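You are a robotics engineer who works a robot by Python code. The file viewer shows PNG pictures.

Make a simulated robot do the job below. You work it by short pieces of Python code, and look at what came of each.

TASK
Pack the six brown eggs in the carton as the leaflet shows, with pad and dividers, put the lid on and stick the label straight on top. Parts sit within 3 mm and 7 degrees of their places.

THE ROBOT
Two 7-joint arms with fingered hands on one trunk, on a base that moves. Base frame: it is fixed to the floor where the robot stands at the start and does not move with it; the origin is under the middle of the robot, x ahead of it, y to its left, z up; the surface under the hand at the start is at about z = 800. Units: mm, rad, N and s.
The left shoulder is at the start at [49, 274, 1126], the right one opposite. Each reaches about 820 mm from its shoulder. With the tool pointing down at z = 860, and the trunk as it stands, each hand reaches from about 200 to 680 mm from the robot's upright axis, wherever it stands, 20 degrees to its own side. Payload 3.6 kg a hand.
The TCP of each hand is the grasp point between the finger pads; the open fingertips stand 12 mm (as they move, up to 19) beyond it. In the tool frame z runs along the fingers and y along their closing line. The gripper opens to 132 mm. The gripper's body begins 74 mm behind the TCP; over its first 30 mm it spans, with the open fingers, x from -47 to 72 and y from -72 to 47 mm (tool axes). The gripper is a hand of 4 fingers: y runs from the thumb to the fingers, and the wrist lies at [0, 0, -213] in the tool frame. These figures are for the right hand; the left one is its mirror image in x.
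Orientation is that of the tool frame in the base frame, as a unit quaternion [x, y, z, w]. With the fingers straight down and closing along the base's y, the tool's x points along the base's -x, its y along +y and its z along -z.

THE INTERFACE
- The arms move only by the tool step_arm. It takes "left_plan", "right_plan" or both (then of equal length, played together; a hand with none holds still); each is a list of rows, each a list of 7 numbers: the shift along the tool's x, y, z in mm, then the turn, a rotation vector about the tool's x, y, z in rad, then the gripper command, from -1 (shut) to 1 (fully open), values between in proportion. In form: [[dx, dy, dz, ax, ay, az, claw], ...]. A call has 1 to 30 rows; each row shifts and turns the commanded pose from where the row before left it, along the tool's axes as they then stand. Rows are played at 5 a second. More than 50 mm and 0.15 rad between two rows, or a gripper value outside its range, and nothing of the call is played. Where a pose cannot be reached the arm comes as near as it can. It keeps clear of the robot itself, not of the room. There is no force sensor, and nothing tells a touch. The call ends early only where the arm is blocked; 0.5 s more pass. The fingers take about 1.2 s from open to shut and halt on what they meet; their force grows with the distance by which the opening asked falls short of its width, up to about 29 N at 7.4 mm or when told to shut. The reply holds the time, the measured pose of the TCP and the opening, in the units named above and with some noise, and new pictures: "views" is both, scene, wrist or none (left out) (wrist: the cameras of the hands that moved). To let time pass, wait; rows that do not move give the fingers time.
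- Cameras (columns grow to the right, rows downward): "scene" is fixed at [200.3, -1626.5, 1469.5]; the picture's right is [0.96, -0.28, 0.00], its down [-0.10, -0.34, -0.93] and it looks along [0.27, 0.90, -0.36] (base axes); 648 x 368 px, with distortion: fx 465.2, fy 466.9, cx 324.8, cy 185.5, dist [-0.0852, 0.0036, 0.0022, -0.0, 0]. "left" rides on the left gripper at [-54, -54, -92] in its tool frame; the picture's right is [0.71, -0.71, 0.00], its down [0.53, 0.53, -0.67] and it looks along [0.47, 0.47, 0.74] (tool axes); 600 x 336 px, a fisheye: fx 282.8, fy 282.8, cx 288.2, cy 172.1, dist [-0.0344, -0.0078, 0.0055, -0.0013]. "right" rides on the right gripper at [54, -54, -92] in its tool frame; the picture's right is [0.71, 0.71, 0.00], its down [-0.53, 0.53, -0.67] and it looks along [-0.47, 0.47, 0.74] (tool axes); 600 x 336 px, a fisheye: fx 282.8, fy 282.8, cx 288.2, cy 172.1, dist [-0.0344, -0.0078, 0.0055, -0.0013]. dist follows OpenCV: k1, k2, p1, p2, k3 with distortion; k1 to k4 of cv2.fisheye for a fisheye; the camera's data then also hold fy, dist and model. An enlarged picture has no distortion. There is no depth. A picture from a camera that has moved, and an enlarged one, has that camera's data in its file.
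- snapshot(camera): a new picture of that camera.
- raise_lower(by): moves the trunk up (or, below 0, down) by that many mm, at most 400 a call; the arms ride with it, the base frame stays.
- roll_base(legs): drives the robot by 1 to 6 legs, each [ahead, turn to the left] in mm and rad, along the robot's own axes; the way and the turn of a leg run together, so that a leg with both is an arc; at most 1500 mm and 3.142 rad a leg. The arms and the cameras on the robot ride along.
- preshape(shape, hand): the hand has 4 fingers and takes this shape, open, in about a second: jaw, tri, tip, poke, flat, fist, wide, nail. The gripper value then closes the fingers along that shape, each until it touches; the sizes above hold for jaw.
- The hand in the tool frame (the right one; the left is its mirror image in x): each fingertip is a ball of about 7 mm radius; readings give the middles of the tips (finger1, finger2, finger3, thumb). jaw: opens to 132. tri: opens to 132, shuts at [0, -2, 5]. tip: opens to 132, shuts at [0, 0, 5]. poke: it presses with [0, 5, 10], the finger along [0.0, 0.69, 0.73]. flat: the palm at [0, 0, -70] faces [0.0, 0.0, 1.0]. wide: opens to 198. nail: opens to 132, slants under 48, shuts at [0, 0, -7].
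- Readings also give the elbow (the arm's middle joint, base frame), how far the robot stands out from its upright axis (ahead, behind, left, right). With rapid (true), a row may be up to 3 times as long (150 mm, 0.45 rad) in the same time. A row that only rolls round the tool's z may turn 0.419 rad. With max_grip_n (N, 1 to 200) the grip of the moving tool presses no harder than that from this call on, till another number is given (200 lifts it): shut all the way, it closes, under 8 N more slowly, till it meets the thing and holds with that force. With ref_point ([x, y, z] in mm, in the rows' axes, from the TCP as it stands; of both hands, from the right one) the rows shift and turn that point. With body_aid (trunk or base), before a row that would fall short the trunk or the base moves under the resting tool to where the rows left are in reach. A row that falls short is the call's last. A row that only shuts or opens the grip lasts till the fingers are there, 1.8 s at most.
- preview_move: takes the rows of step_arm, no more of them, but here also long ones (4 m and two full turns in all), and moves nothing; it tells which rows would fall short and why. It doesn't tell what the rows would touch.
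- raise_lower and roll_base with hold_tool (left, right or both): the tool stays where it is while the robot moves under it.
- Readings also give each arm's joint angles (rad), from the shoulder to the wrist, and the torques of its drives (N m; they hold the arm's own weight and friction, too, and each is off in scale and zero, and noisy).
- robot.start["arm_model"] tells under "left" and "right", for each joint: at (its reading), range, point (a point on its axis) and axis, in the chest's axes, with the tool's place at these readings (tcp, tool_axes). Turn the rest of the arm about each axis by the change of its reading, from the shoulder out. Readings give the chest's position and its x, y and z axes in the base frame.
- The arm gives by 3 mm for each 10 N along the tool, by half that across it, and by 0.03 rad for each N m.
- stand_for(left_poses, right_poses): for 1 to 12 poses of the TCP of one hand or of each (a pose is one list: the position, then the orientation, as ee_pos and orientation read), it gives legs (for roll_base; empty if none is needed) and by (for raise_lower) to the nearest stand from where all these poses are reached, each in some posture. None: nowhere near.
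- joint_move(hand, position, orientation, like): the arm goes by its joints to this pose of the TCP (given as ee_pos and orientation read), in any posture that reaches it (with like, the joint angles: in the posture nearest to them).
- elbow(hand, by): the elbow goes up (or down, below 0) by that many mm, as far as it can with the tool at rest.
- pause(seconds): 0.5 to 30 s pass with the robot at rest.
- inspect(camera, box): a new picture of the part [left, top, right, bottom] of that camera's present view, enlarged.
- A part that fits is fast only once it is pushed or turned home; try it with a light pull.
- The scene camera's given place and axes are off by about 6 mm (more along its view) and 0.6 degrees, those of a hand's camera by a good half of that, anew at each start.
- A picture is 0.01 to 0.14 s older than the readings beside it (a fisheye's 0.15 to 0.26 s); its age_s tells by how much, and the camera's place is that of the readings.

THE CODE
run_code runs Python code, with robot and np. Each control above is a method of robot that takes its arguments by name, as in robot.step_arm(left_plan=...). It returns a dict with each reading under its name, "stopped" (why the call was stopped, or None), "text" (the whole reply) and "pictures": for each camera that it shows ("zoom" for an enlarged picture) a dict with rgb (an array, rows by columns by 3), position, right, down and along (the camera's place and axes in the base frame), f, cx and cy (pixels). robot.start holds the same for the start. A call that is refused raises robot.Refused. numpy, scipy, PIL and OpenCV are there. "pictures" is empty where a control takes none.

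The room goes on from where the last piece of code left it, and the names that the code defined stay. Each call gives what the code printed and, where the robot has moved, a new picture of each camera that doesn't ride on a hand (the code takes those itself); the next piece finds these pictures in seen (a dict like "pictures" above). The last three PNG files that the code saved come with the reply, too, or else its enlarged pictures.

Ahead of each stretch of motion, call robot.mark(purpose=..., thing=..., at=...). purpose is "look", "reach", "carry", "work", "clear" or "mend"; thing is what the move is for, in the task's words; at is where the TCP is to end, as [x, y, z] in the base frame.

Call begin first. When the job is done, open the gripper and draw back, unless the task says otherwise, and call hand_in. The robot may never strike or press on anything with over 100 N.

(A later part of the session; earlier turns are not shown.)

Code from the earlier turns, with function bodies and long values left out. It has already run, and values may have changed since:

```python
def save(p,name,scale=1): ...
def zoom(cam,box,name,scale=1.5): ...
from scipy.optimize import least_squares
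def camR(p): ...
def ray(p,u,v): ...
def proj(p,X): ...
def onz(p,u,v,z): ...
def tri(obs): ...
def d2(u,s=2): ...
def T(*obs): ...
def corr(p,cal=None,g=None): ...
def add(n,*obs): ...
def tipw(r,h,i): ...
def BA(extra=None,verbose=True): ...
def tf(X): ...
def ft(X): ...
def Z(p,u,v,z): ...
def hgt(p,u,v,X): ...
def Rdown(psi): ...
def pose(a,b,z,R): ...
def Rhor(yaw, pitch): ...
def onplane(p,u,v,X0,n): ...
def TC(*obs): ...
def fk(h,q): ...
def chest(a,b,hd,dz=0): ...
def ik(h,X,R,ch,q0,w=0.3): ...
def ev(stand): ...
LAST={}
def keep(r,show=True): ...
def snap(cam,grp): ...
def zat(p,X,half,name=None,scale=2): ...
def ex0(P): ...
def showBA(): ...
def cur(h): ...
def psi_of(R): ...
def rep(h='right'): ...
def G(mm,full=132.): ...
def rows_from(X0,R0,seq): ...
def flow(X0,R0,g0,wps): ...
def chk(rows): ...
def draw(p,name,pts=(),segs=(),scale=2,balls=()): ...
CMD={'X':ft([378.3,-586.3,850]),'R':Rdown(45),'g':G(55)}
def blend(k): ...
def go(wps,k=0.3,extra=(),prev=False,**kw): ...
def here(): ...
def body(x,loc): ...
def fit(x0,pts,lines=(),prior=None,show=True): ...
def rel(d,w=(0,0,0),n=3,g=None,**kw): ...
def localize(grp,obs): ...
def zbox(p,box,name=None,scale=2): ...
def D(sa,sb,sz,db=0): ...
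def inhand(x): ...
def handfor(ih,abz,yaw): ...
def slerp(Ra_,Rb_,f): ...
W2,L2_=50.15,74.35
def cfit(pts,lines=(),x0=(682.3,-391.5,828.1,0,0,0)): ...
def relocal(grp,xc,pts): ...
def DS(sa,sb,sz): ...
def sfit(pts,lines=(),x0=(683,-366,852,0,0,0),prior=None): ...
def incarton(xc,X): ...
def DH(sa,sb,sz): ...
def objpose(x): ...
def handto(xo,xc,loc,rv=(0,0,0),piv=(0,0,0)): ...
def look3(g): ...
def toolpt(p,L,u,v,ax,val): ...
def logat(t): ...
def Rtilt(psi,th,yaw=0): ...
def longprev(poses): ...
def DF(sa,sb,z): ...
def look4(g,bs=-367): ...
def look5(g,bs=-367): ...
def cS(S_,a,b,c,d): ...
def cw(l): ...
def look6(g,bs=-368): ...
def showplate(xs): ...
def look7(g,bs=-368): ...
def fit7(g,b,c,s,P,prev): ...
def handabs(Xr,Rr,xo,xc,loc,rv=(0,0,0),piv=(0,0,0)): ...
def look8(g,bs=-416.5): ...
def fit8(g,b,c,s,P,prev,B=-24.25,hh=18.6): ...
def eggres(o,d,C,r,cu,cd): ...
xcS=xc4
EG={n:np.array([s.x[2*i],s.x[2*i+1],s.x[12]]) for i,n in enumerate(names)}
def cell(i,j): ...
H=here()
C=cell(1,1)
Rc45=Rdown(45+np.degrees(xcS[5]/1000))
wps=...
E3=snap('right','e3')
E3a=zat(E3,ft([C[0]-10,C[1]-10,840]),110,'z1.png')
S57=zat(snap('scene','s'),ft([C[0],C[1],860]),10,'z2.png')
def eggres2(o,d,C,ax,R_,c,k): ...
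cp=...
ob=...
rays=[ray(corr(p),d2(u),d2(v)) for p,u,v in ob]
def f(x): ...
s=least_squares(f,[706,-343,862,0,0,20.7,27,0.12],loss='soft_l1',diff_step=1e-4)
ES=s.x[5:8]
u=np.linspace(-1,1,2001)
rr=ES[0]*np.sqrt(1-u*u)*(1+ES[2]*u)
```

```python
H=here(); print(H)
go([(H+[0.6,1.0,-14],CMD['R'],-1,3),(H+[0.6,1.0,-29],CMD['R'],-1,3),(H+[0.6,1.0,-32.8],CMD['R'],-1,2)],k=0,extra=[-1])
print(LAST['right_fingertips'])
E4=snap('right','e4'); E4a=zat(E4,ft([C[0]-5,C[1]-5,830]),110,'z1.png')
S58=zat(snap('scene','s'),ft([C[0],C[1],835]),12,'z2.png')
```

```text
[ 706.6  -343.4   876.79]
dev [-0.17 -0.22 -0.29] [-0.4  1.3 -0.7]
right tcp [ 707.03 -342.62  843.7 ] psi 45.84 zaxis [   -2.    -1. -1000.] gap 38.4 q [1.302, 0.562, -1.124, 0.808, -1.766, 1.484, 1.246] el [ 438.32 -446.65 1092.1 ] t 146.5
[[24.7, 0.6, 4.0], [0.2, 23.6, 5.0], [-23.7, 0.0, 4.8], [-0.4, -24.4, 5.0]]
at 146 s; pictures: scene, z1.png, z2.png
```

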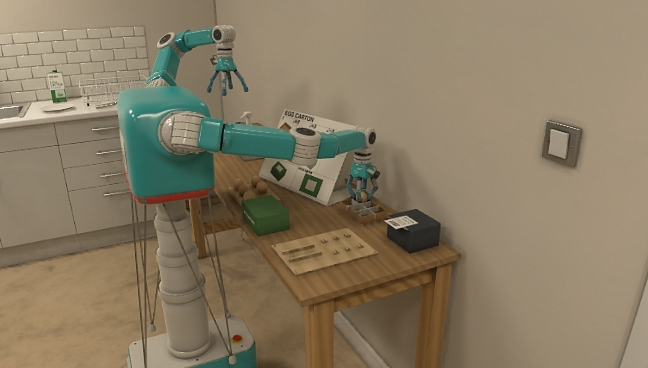

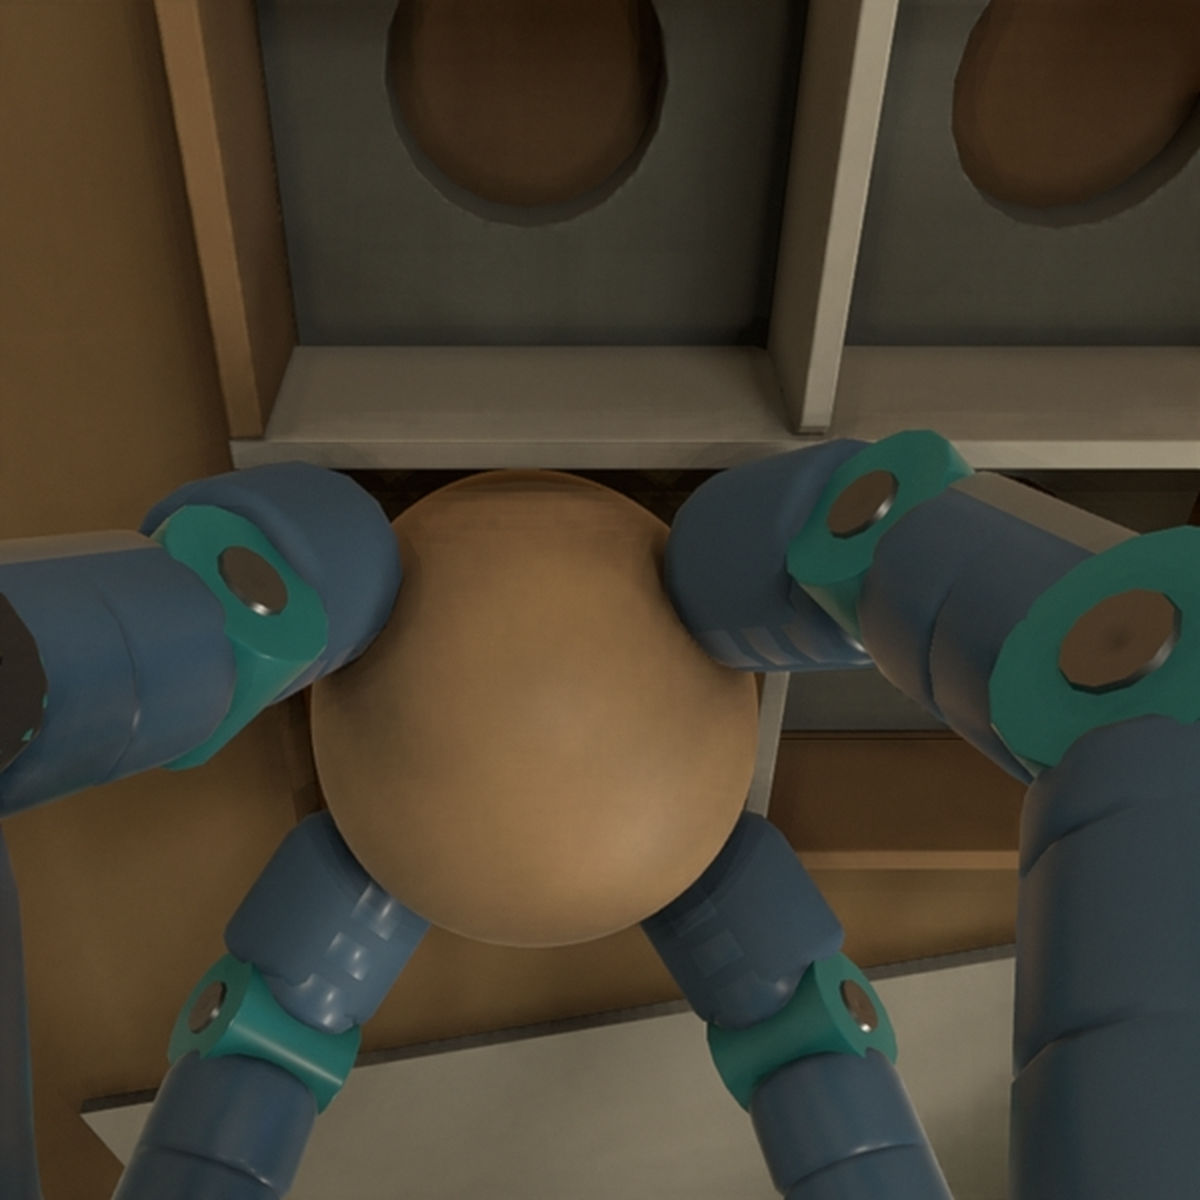

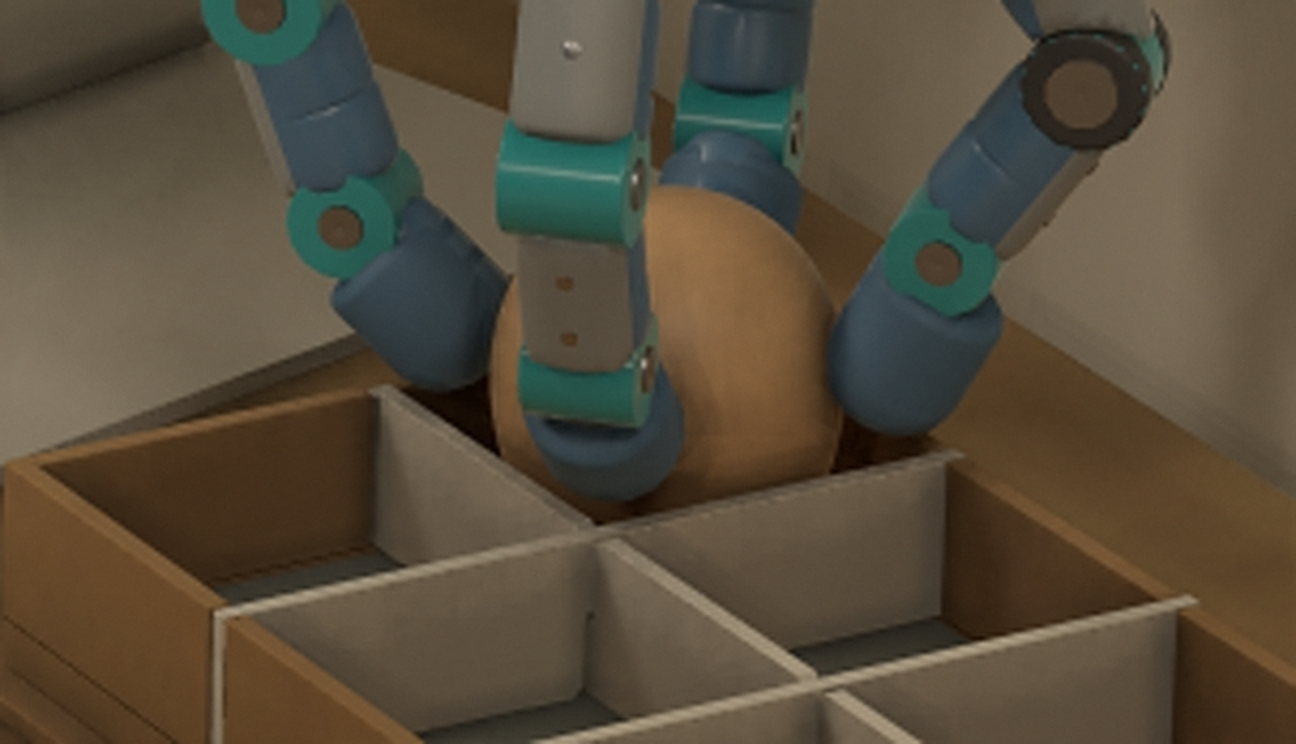

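```python
robot.mark(purpose='clear',thing='egg',at=list(map(float,CMD['X'])))
go([],k=0,extra=[G(49),G(49)])
print(LAST['right_fingertips'])
E5=snap('right','e5'); E5a=zat(E5,ft([C[0]-5,C[1]-5,830]),110,'z1.png')
S59=zat(snap('scene','s'),ft([C[0],C[1],835]),12,'z2.png')
```

```text
dev [-0.26 -0.21 -0.19] [-0.4  1.3 -0.7]
right tcp [ 706.94 -342.6   843.8 ] psi 45.84 zaxis [   -2.    -1. -1000.] gap 48.9 q [1.302, 0.562, -1.124, 0.808, -1.765, 1.482, 1.246] el [ 438.32 -446.65 1092.1 ] t 147.6
[[30.2, 0.1, 4.6], [0.7, 31.1, 4.9], [-30.6, 0.5, 4.7], [-0.3, -30.4, 5.2]]
at 148 s; pictures: scene, z1.png, z2.png
```

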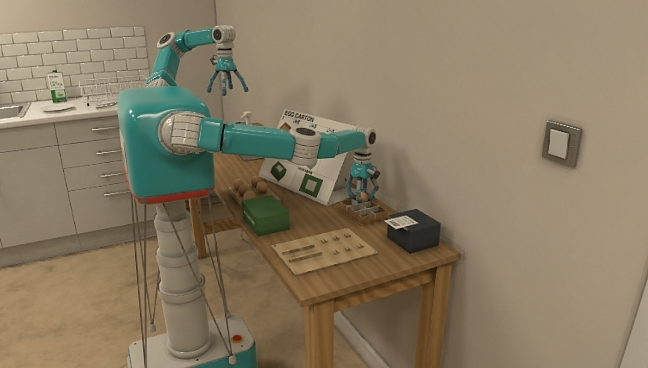

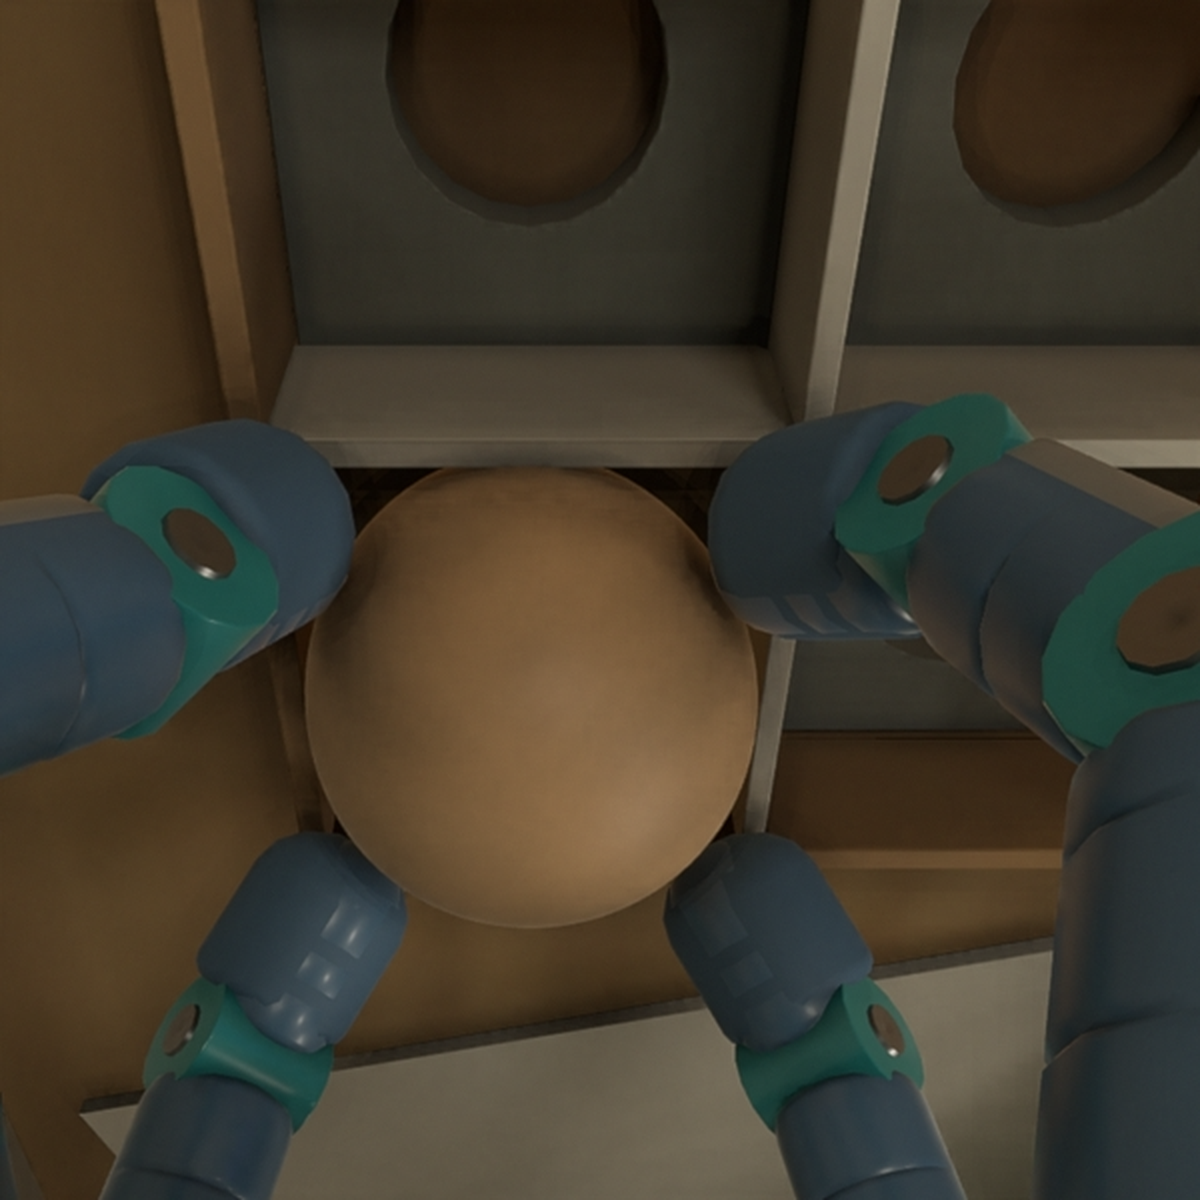

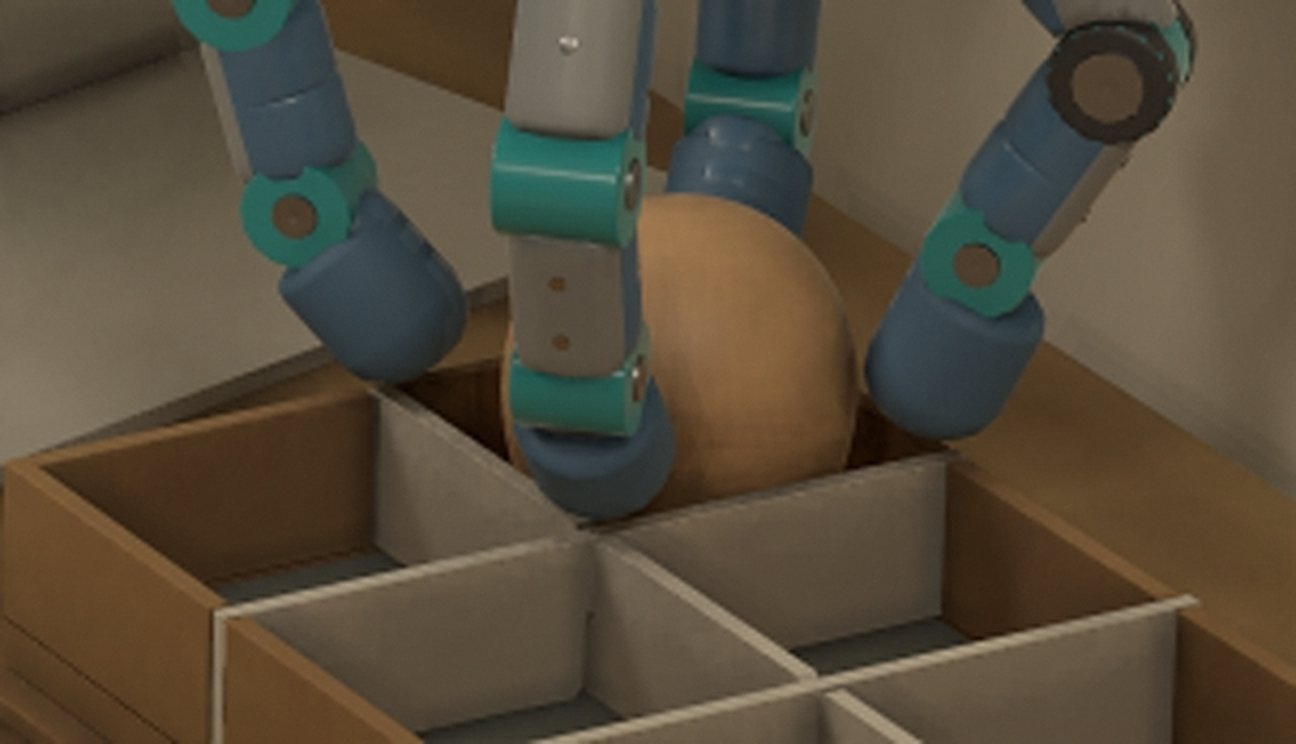

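```python
def reach_egg(n,prev=False):
    H=here(); Xg=np.array([EG[n][0]-0.3,EG[n][1]-0.3,847.2]); Rg=Rdown(45)
    v1=np.array([565,min(-332,H[1]*0.5-165),903]); d=Xg[:2]-v1[:2]; Ld=np.linalg.norm(d)
    v2=np.r_[Xg[:2]-d/Ld*38,897]
    n1=max(3,int(round(np.linalg.norm(v1[:2]-H[:2])/30))); n2=max(4,int(round((Ld-38)/34)))
    wps=[(H+[0,0,30],CMD['R'],G(50),3),(v1,Rg,G(56),n1),(v2,Rg,G(56),n2),(Xg+[0,0,27],Rg,G(56),3),(Xg,Rg,G(56),4)]
    if prev: return go(wps,prev=True)
    robot.mark(purpose='reach',thing='egg',at=list(map(float,ft(Xg))))
    r=go(wps,k=0.3,extra=[-1,-1],max_grip_n=5); print(LAST['right_fingertips']); return r
seq=reach_egg('C',prev=True)
print(np.array([tf(s_[0]) for s_ in seq]).round(0))
```

```text
rows 22 max step 40.3 max turn 0.005
every row is in reach
right fingertips at the last pose, as now bent (base frame): [[361.0, -117.0, 842.0], [353.0, -74.0, 842.0], [395.0, -68.0, 842.0], [404.0, -110.0, 842.0]]
[[ 707. -342.  852.]
 [ 707. -342.  864.]
 [ 707. -342.  874.]
 [ 697. -343.  882.]
 [ 671. -343.  890.]
 [ 635. -342.  896.]
 [ 598. -340.  901.]
 [ 565. -336.  903.]
 [ 536. -325.  903.]
 [ 506. -305.  903.]
 [ 476. -279.  902.]
 [ 448. -250.  901.]
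 [ 423. -222.  900.]
 [ 402. -198.  899.]
 [ 385. -182.  897.]
 [ 372. -170.  892.]
 [ 361. -161.  883.]
 [ 357. -157.  874.]
 [ 357. -157.  866.]
 [ 357. -157.  858.]
 [ 357. -157.  851.]
 [ 357. -157.  847.]]
at 148 s; pictures: scene
```

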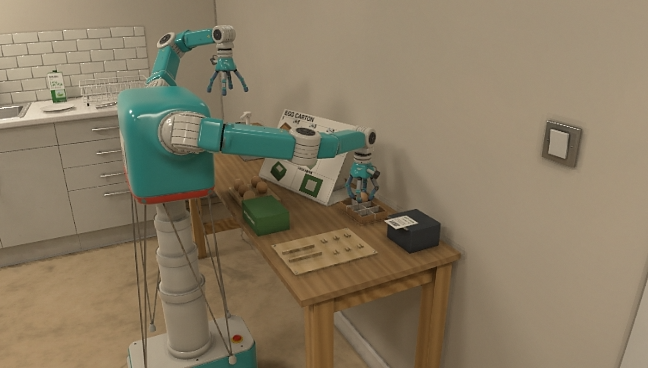

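```python
reach_egg('C')
def lookgrip(n):
    P=snap('right','e'); a=zat(P,ft([EG[n][0],EG[n][1],838]),110,'z1.png')
    s=zat(snap('scene','s'),ft([683,-392,830]),18,'z2.png'); return P,a,s
E6,E6a,S60=lookgrip('C')
```

```text
dev [-0.42  0.59  1.5 ] [ 1.9  0.6 -3.1]
right tcp [ 356.25 -156.31  848.7 ] psi 44.82 zaxis [   -1.     2. -1000.] gap 36.2 q [1.176, 0.489, -1.293, 2.224, -1.915, 1.684, 2.7] el [ 425.86 -436.04 1040.  ] t 153.8
[[24.8, -0.2, 4.9], [-0.2, 24.9, 4.8], [-23.3, 0.1, 5.1], [0.1, -25.6, 4.4]]
at 154 s; pictures: scene, z1.png, z2.png
```

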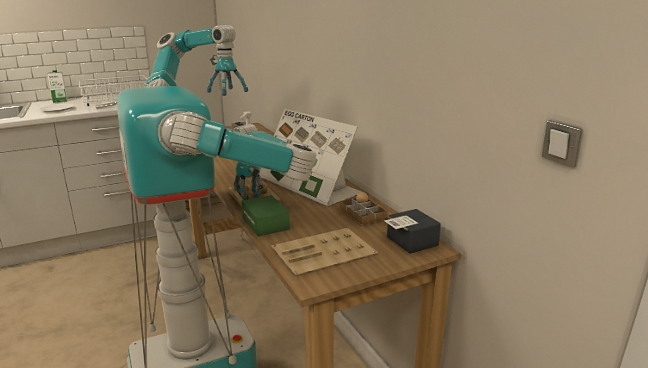

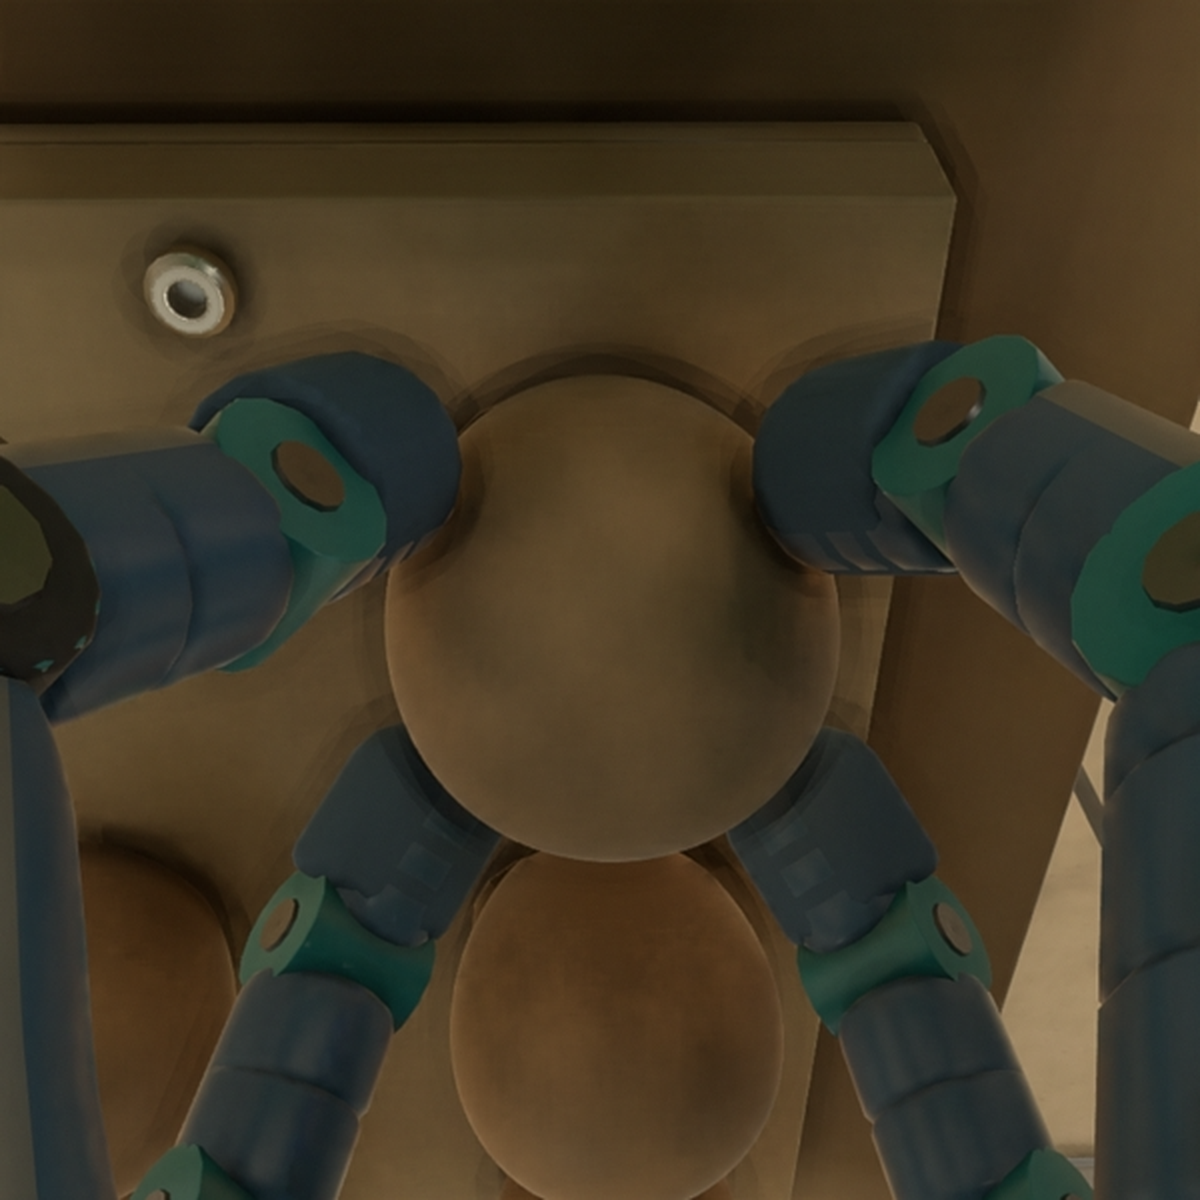

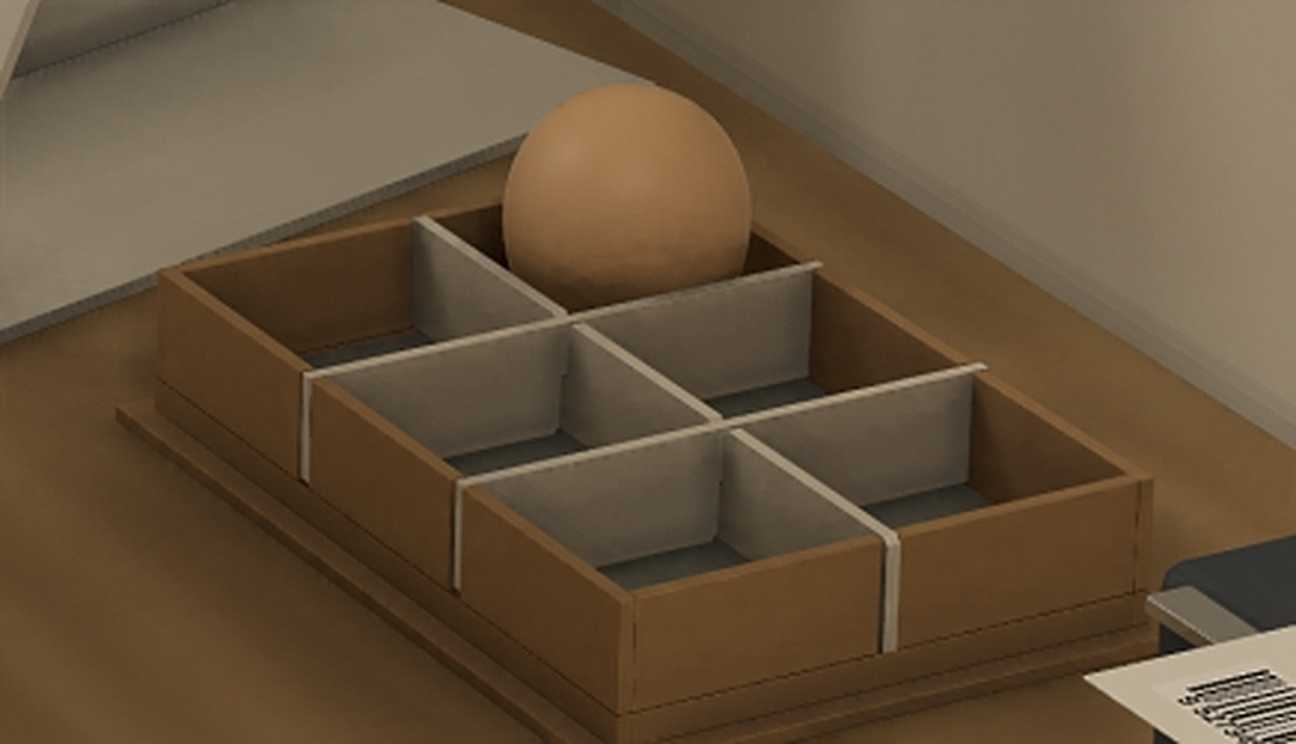

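```python
def egg_off():
    t=np.array(LAST['right_fingertips']); o=np.array([(t[0,0]+t[2,0])/2,(t[1,1]+t[3,1])/2,0]); return tf(Rdown(45).apply(o))
def place_egg(i,j,zc=915,dz=-3.7,off=None,prev=False,via=None):
    H=here(); C=cell(i,j); off=egg_off() if off is None else np.array(off); print('egg off',off)
    Xe=np.array([C[0]+0.3-off[0],C[1]+0.1-off[1],H[2]+dz])
    v1=np.array([560,min(-325,Xe[1]*0.5-158),zc+2]); d=v1[:2]-H[:2]; Ld=np.linalg.norm(d)
    v0=np.r_[H[:2]+d/Ld*30,zc-6]; d2_=Xe[:2]-v1[:2]; L2=np.linalg.norm(d2_); v2=np.r_[Xe[:2]-d2_/L2*18,zc-8]
    wps=[(H+[0,0,26],CMD['R'],-1,3),(v0,CMD['R'],-1,3),(v1,Rc45,-1,max(4,int(round((Ld-30)/36)))),(v2,Rc45,-1,max(3,int(round((L2-18)/27)))),(Xe+[0,0,40],Rc45,-1,3),(Xe+[0,0,5],Rc45,-1,4),(Xe,Rc45,-1,2)]
    if prev:
        seq=go(wps,prev=True); print(np.array([tf(s_[0]) for s_ in seq]).round(0)); return
    robot.mark(purpose='carry',thing='egg',at=list(map(float,ft(Xe))))
    r=go(wps,k=0.3,extra=[-1]); print(LAST['right_fingertips']); return r
def lookset(i,j):
    C=cell(i,j); P=snap('right','e'); a=zat(P,ft([C[0],C[1],830]),110,'z1.png'); s=zat(snap('scene','s'),ft([C[0],C[1],835]),14,'z2.png'); return P,a,s
place_egg(-1,1,prev=True)
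```

```text
egg off [-0.28 -0.78  0.  ]
rows 25 max step 41.1 max turn 0.004
every row is in reach
right fingertips at the last pose, as now bent (base frame): [[694.0, -244.0, 838.0], [688.0, -210.0, 838.0], [721.0, -204.0, 838.0], [730.0, -238.0, 838.0]]
[[ 357. -157.  853.]
 [ 357. -157.  863.]
 [ 357. -157.  874.]
 [ 360. -160.  887.]
 [ 369. -167.  901.]
 [ 379. -176.  909.]
 [ 394. -191.  911.]
 [ 415. -214.  913.]
 [ 441. -242.  914.]
 [ 470. -271.  916.]
 [ 500. -298.  916.]
 [ 531. -319.  917.]
 [ 560. -330.  917.]
 [ 591. -334.  915.]
 [ 622. -338.  912.]
 [ 641. -341.  907.]
 [ 650. -342.  901.]
 [ 656. -343.  893.]
 [ 659. -343.  884.]
 [ 659. -343.  875.]
 [ 659. -343.  864.]
 [ 659. -343.  855.]
 [ 659. -343.  849.]
 [ 659. -343.  846.]
 [ 659. -343.  844.]]
at 154 s; pictures: scene
```

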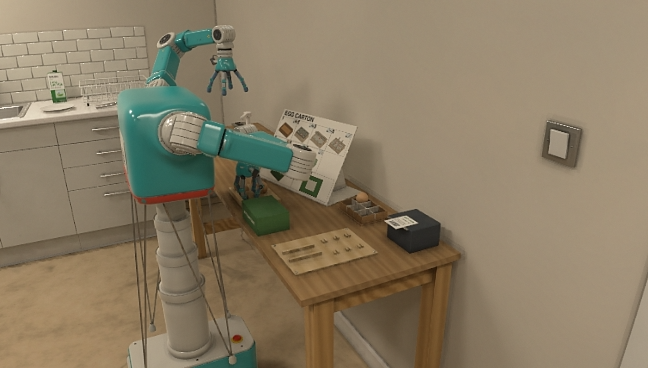

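```python
place_egg(-1,1)
E7,E7a,S61=lookset(-1,1)
```

```text
egg off [-0.28 -0.78  0.  ]
dev [0.74 1.01 0.05] [ 1.2 -3.8 -2.7]
right tcp [ 659.53 -342.    844.  ] psi 45.74 zaxis [    4.     1. -1000.] gap 38.7 q [1.21, 0.726, -1.105, 1.206, -1.782, 1.51, 1.456] el [ 418.02 -499.85 1082.4 ] t 159.1
[[24.8, -0.2, 4.9], [-0.2, 24.9, 4.8], [-23.3, 0.1, 5.1], [-0.6, -24.4, 4.1]]
at 159 s; pictures: scene, z1.png, z2.png
```

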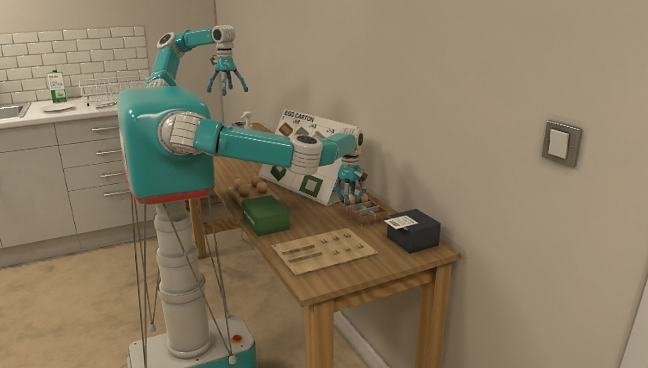

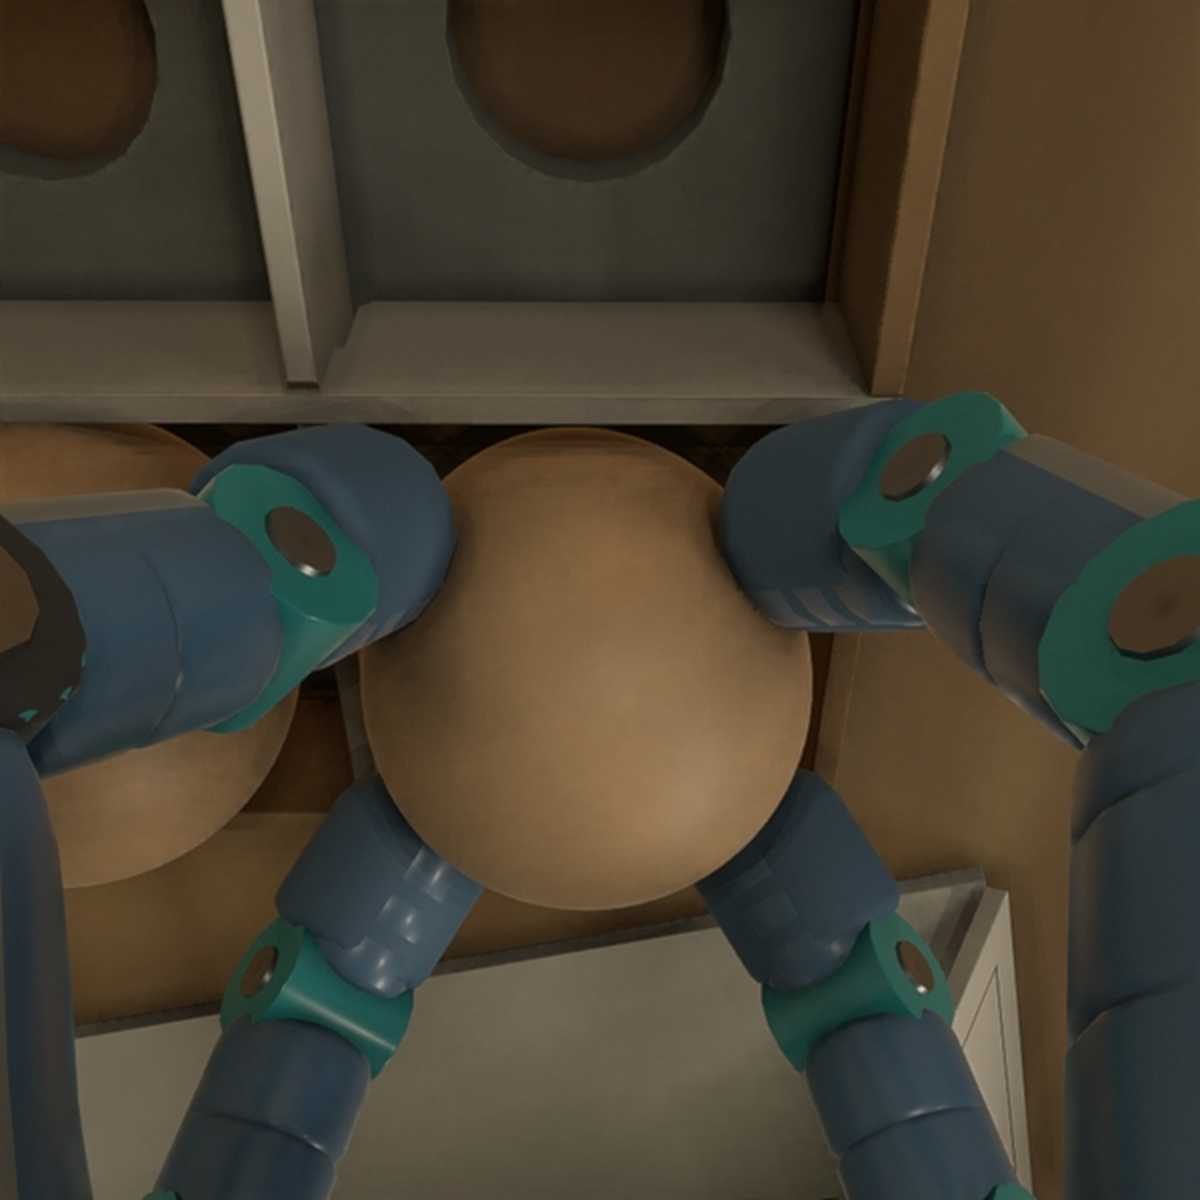

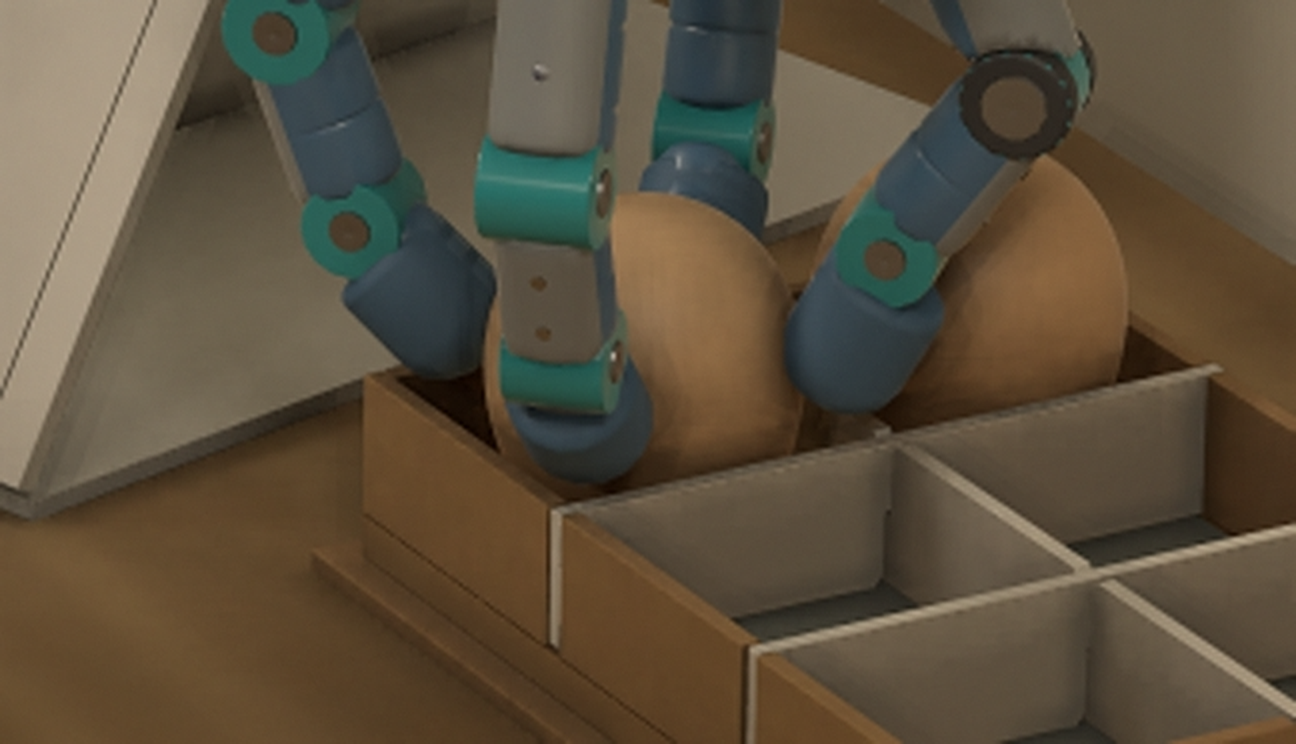

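```python
def release_egg(op=48):
    robot.mark(purpose='clear',thing='egg',at=list(map(float,CMD['X'])))
    go([],k=0,extra=[G(op)])
    t=np.array(LAST['right_fingertips']); rad=np.hypot(t[:,0],t[:,1]); print('radii',rad); return rad.min()>28.6
if release_egg():
    reach_egg('E'); E8,E8a,S62=lookgrip('E')
```

```text
dev [-0.57  0.29  0.03] [ 0.2 -0.8 -1.9]
right tcp [ 658.44 -342.42  844.  ] psi 45.74 zaxis [    2.     1. -1000.] gap 48.6 q [1.208, 0.726, -1.107, 1.206, -1.782, 1.51, 1.456] el [ 416.85 -501.88 1082.2 ] t 160.4
radii [31.1 29.4 29.8 30.4]
dev [-0.21 -0.28 -0.1 ] [ 0.7  4.4 -4.9]
right tcp [426.41 -92.06 847.1 ] psi 44.72 zaxis [   -4.     1. -1000.] gap 36.5 q [1.255, 0.326, -1.251, 1.833, -1.887, 1.646, 2.489] el [ 438.53 -381.21 1049.5 ] t 166.1
[[24.8, -0.3, 5.5], [0.4, 23.9, 4.9], [-25.0, -0.2, 5.0], [0.1, -25.4, 5.3]]
at 166 s; pictures: scene, z1.png, z2.png
```

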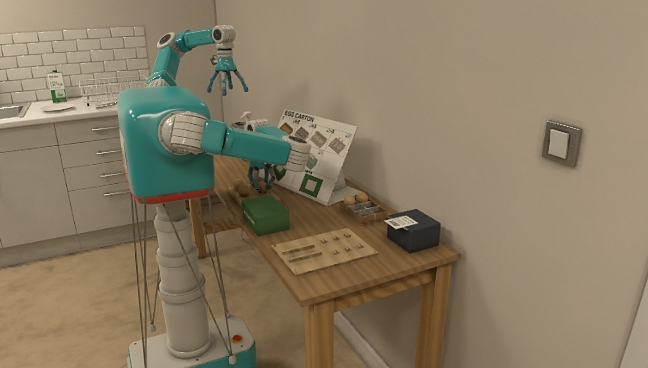

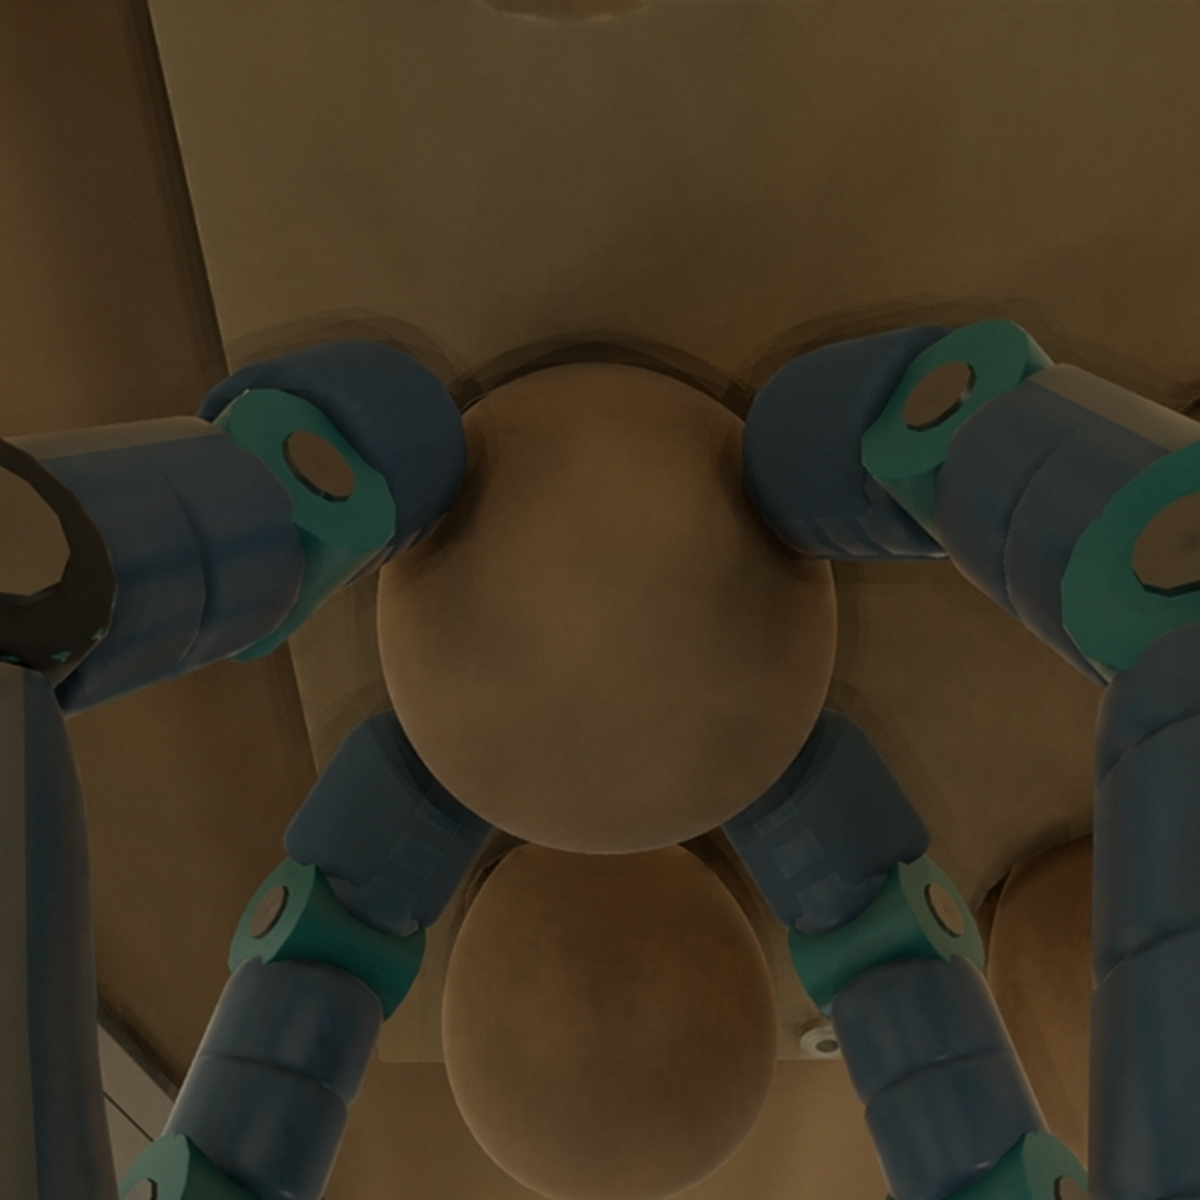

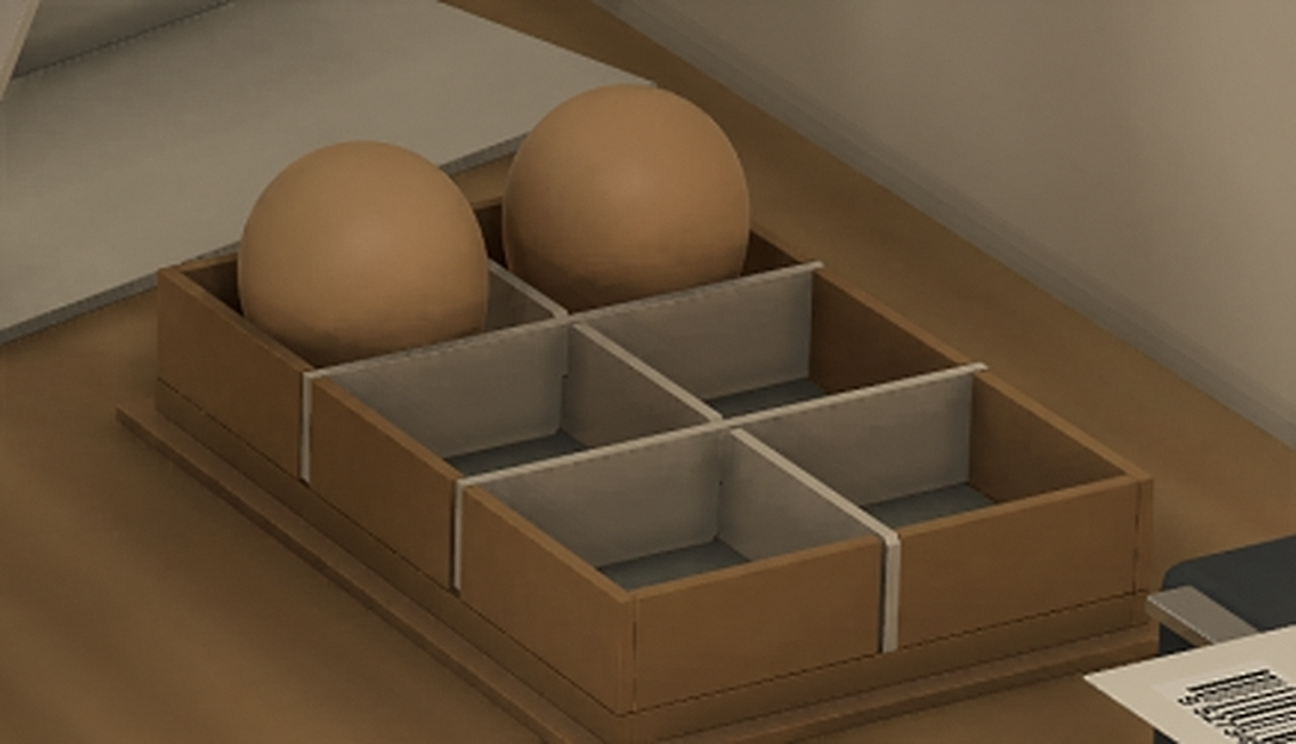

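```python
place_egg(1,0)
E9,E9a,S63=lookset(1,0)
```

```text
egg off [ 0.6  -0.46  0.  ]
dev [ 0.76  1.38 -0.07] [-3.1  3.2 -1. ]
right tcp [ 707.92 -389.68  843.4 ] psi 45.84 zaxis [   -3.    -3. -1000.] gap 35.5 q [1.272, 0.632, -1.094, 0.796, -1.77, 1.487, 1.154] el [ 430.34 -470.13 1088.6 ] t 172.1
[[24.8, -0.3, 5.5], [0.0, 24.1, 6.8], [-25.0, -0.2, 5.0], [0.1, -25.4, 5.3]]
at 172 s; pictures: scene, z1.png, z2.png
```

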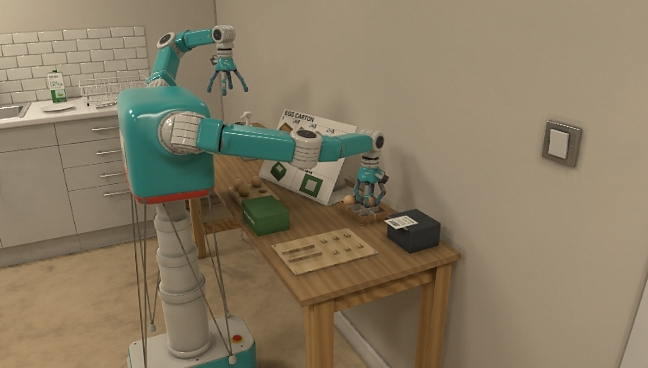

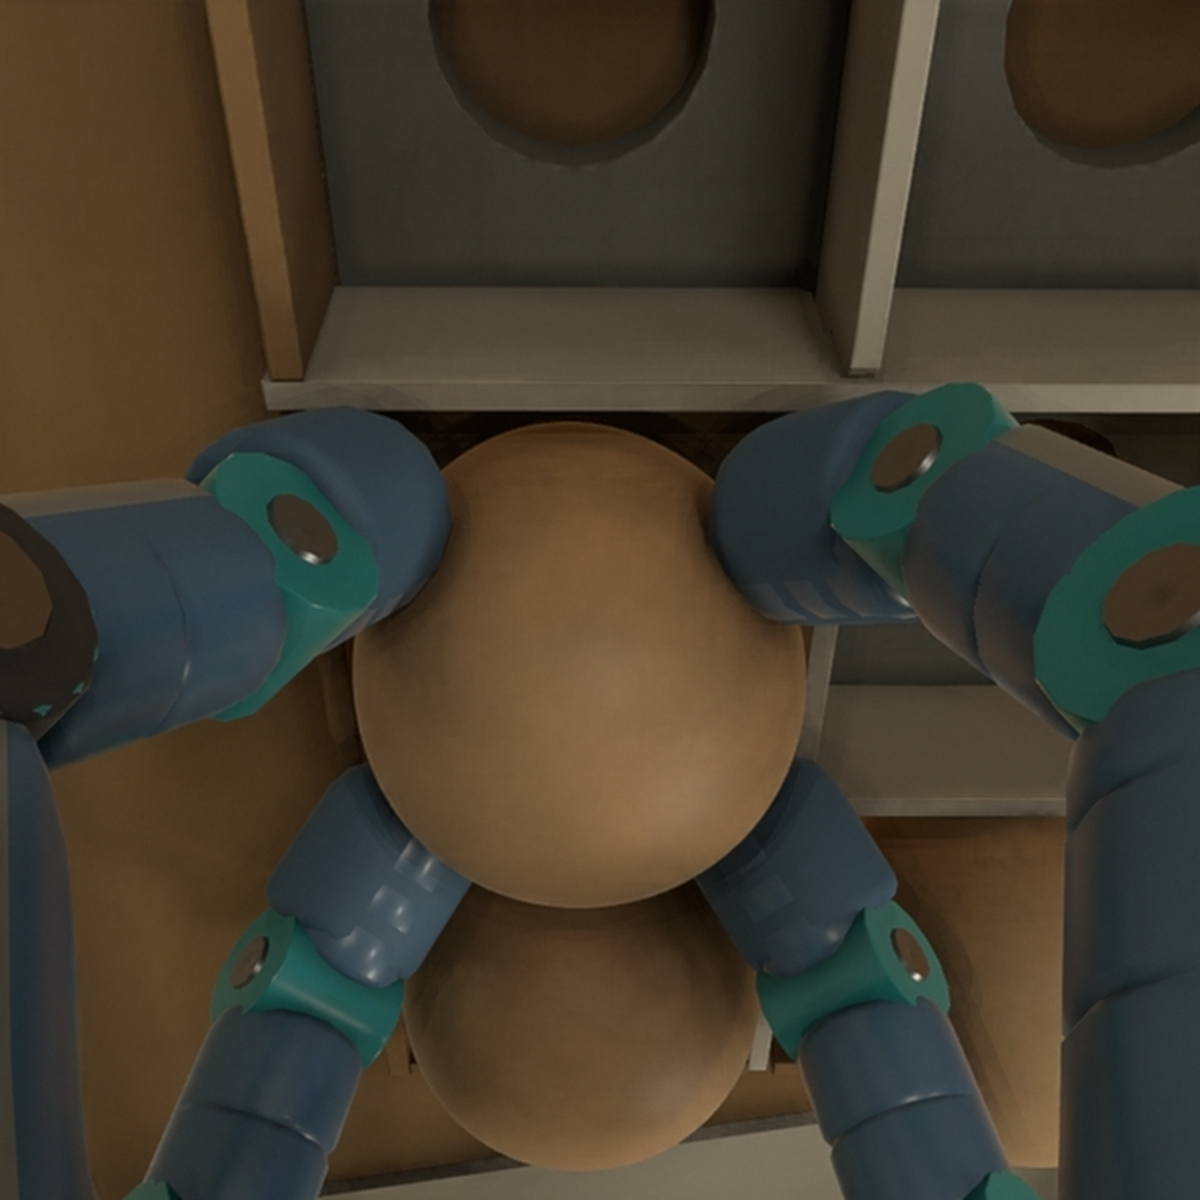

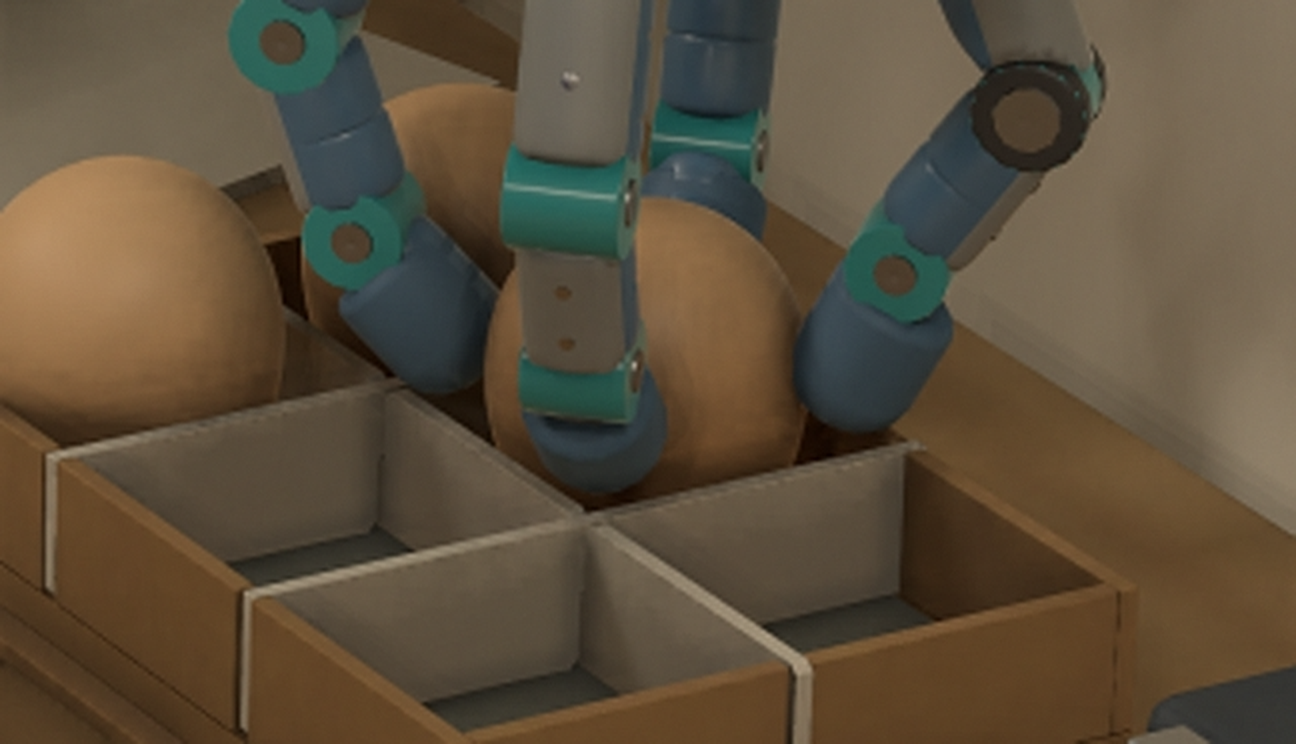

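```python
if release_egg(47.5):
    reach_egg('B'); E10,E10a,S64=lookgrip('B')
else:
    E10,E10a,S64=lookset(1,0)
```

```text
dev [ 0.45  0.47 -0.05] [-0.9  4.7 -0.7]
right tcp [ 707.83 -390.17  843.4 ] psi 45.84 zaxis [   -6.    -2. -1000.] gap 47.0 q [1.271, 0.632, -1.096, 0.796, -1.772, 1.487, 1.154] el [ 430.34 -470.13 1088.6 ] t 173.2
radii [30.1  30.9  30.31 31.5 ]
dev [-1.28  0.05 -0.3 ] [-1.2  3.8 -1.4]
right tcp [355.32 -91.57 846.9 ] psi 44.92 zaxis [   -4.    -1. -1000.] gap 38.0 q [1.227, 0.281, -1.299, 2.032, -1.916, 1.698, 2.719] el [ 434.   -372.29 1035.1 ] t 179.8
[[24.9, 0.1, 4.8], [0.5, 23.5, 4.4], [-25.0, -0.2, 4.9], [0.1, -25.3, 4.1]]
at 180 s; pictures: scene, z1.png, z2.png
```

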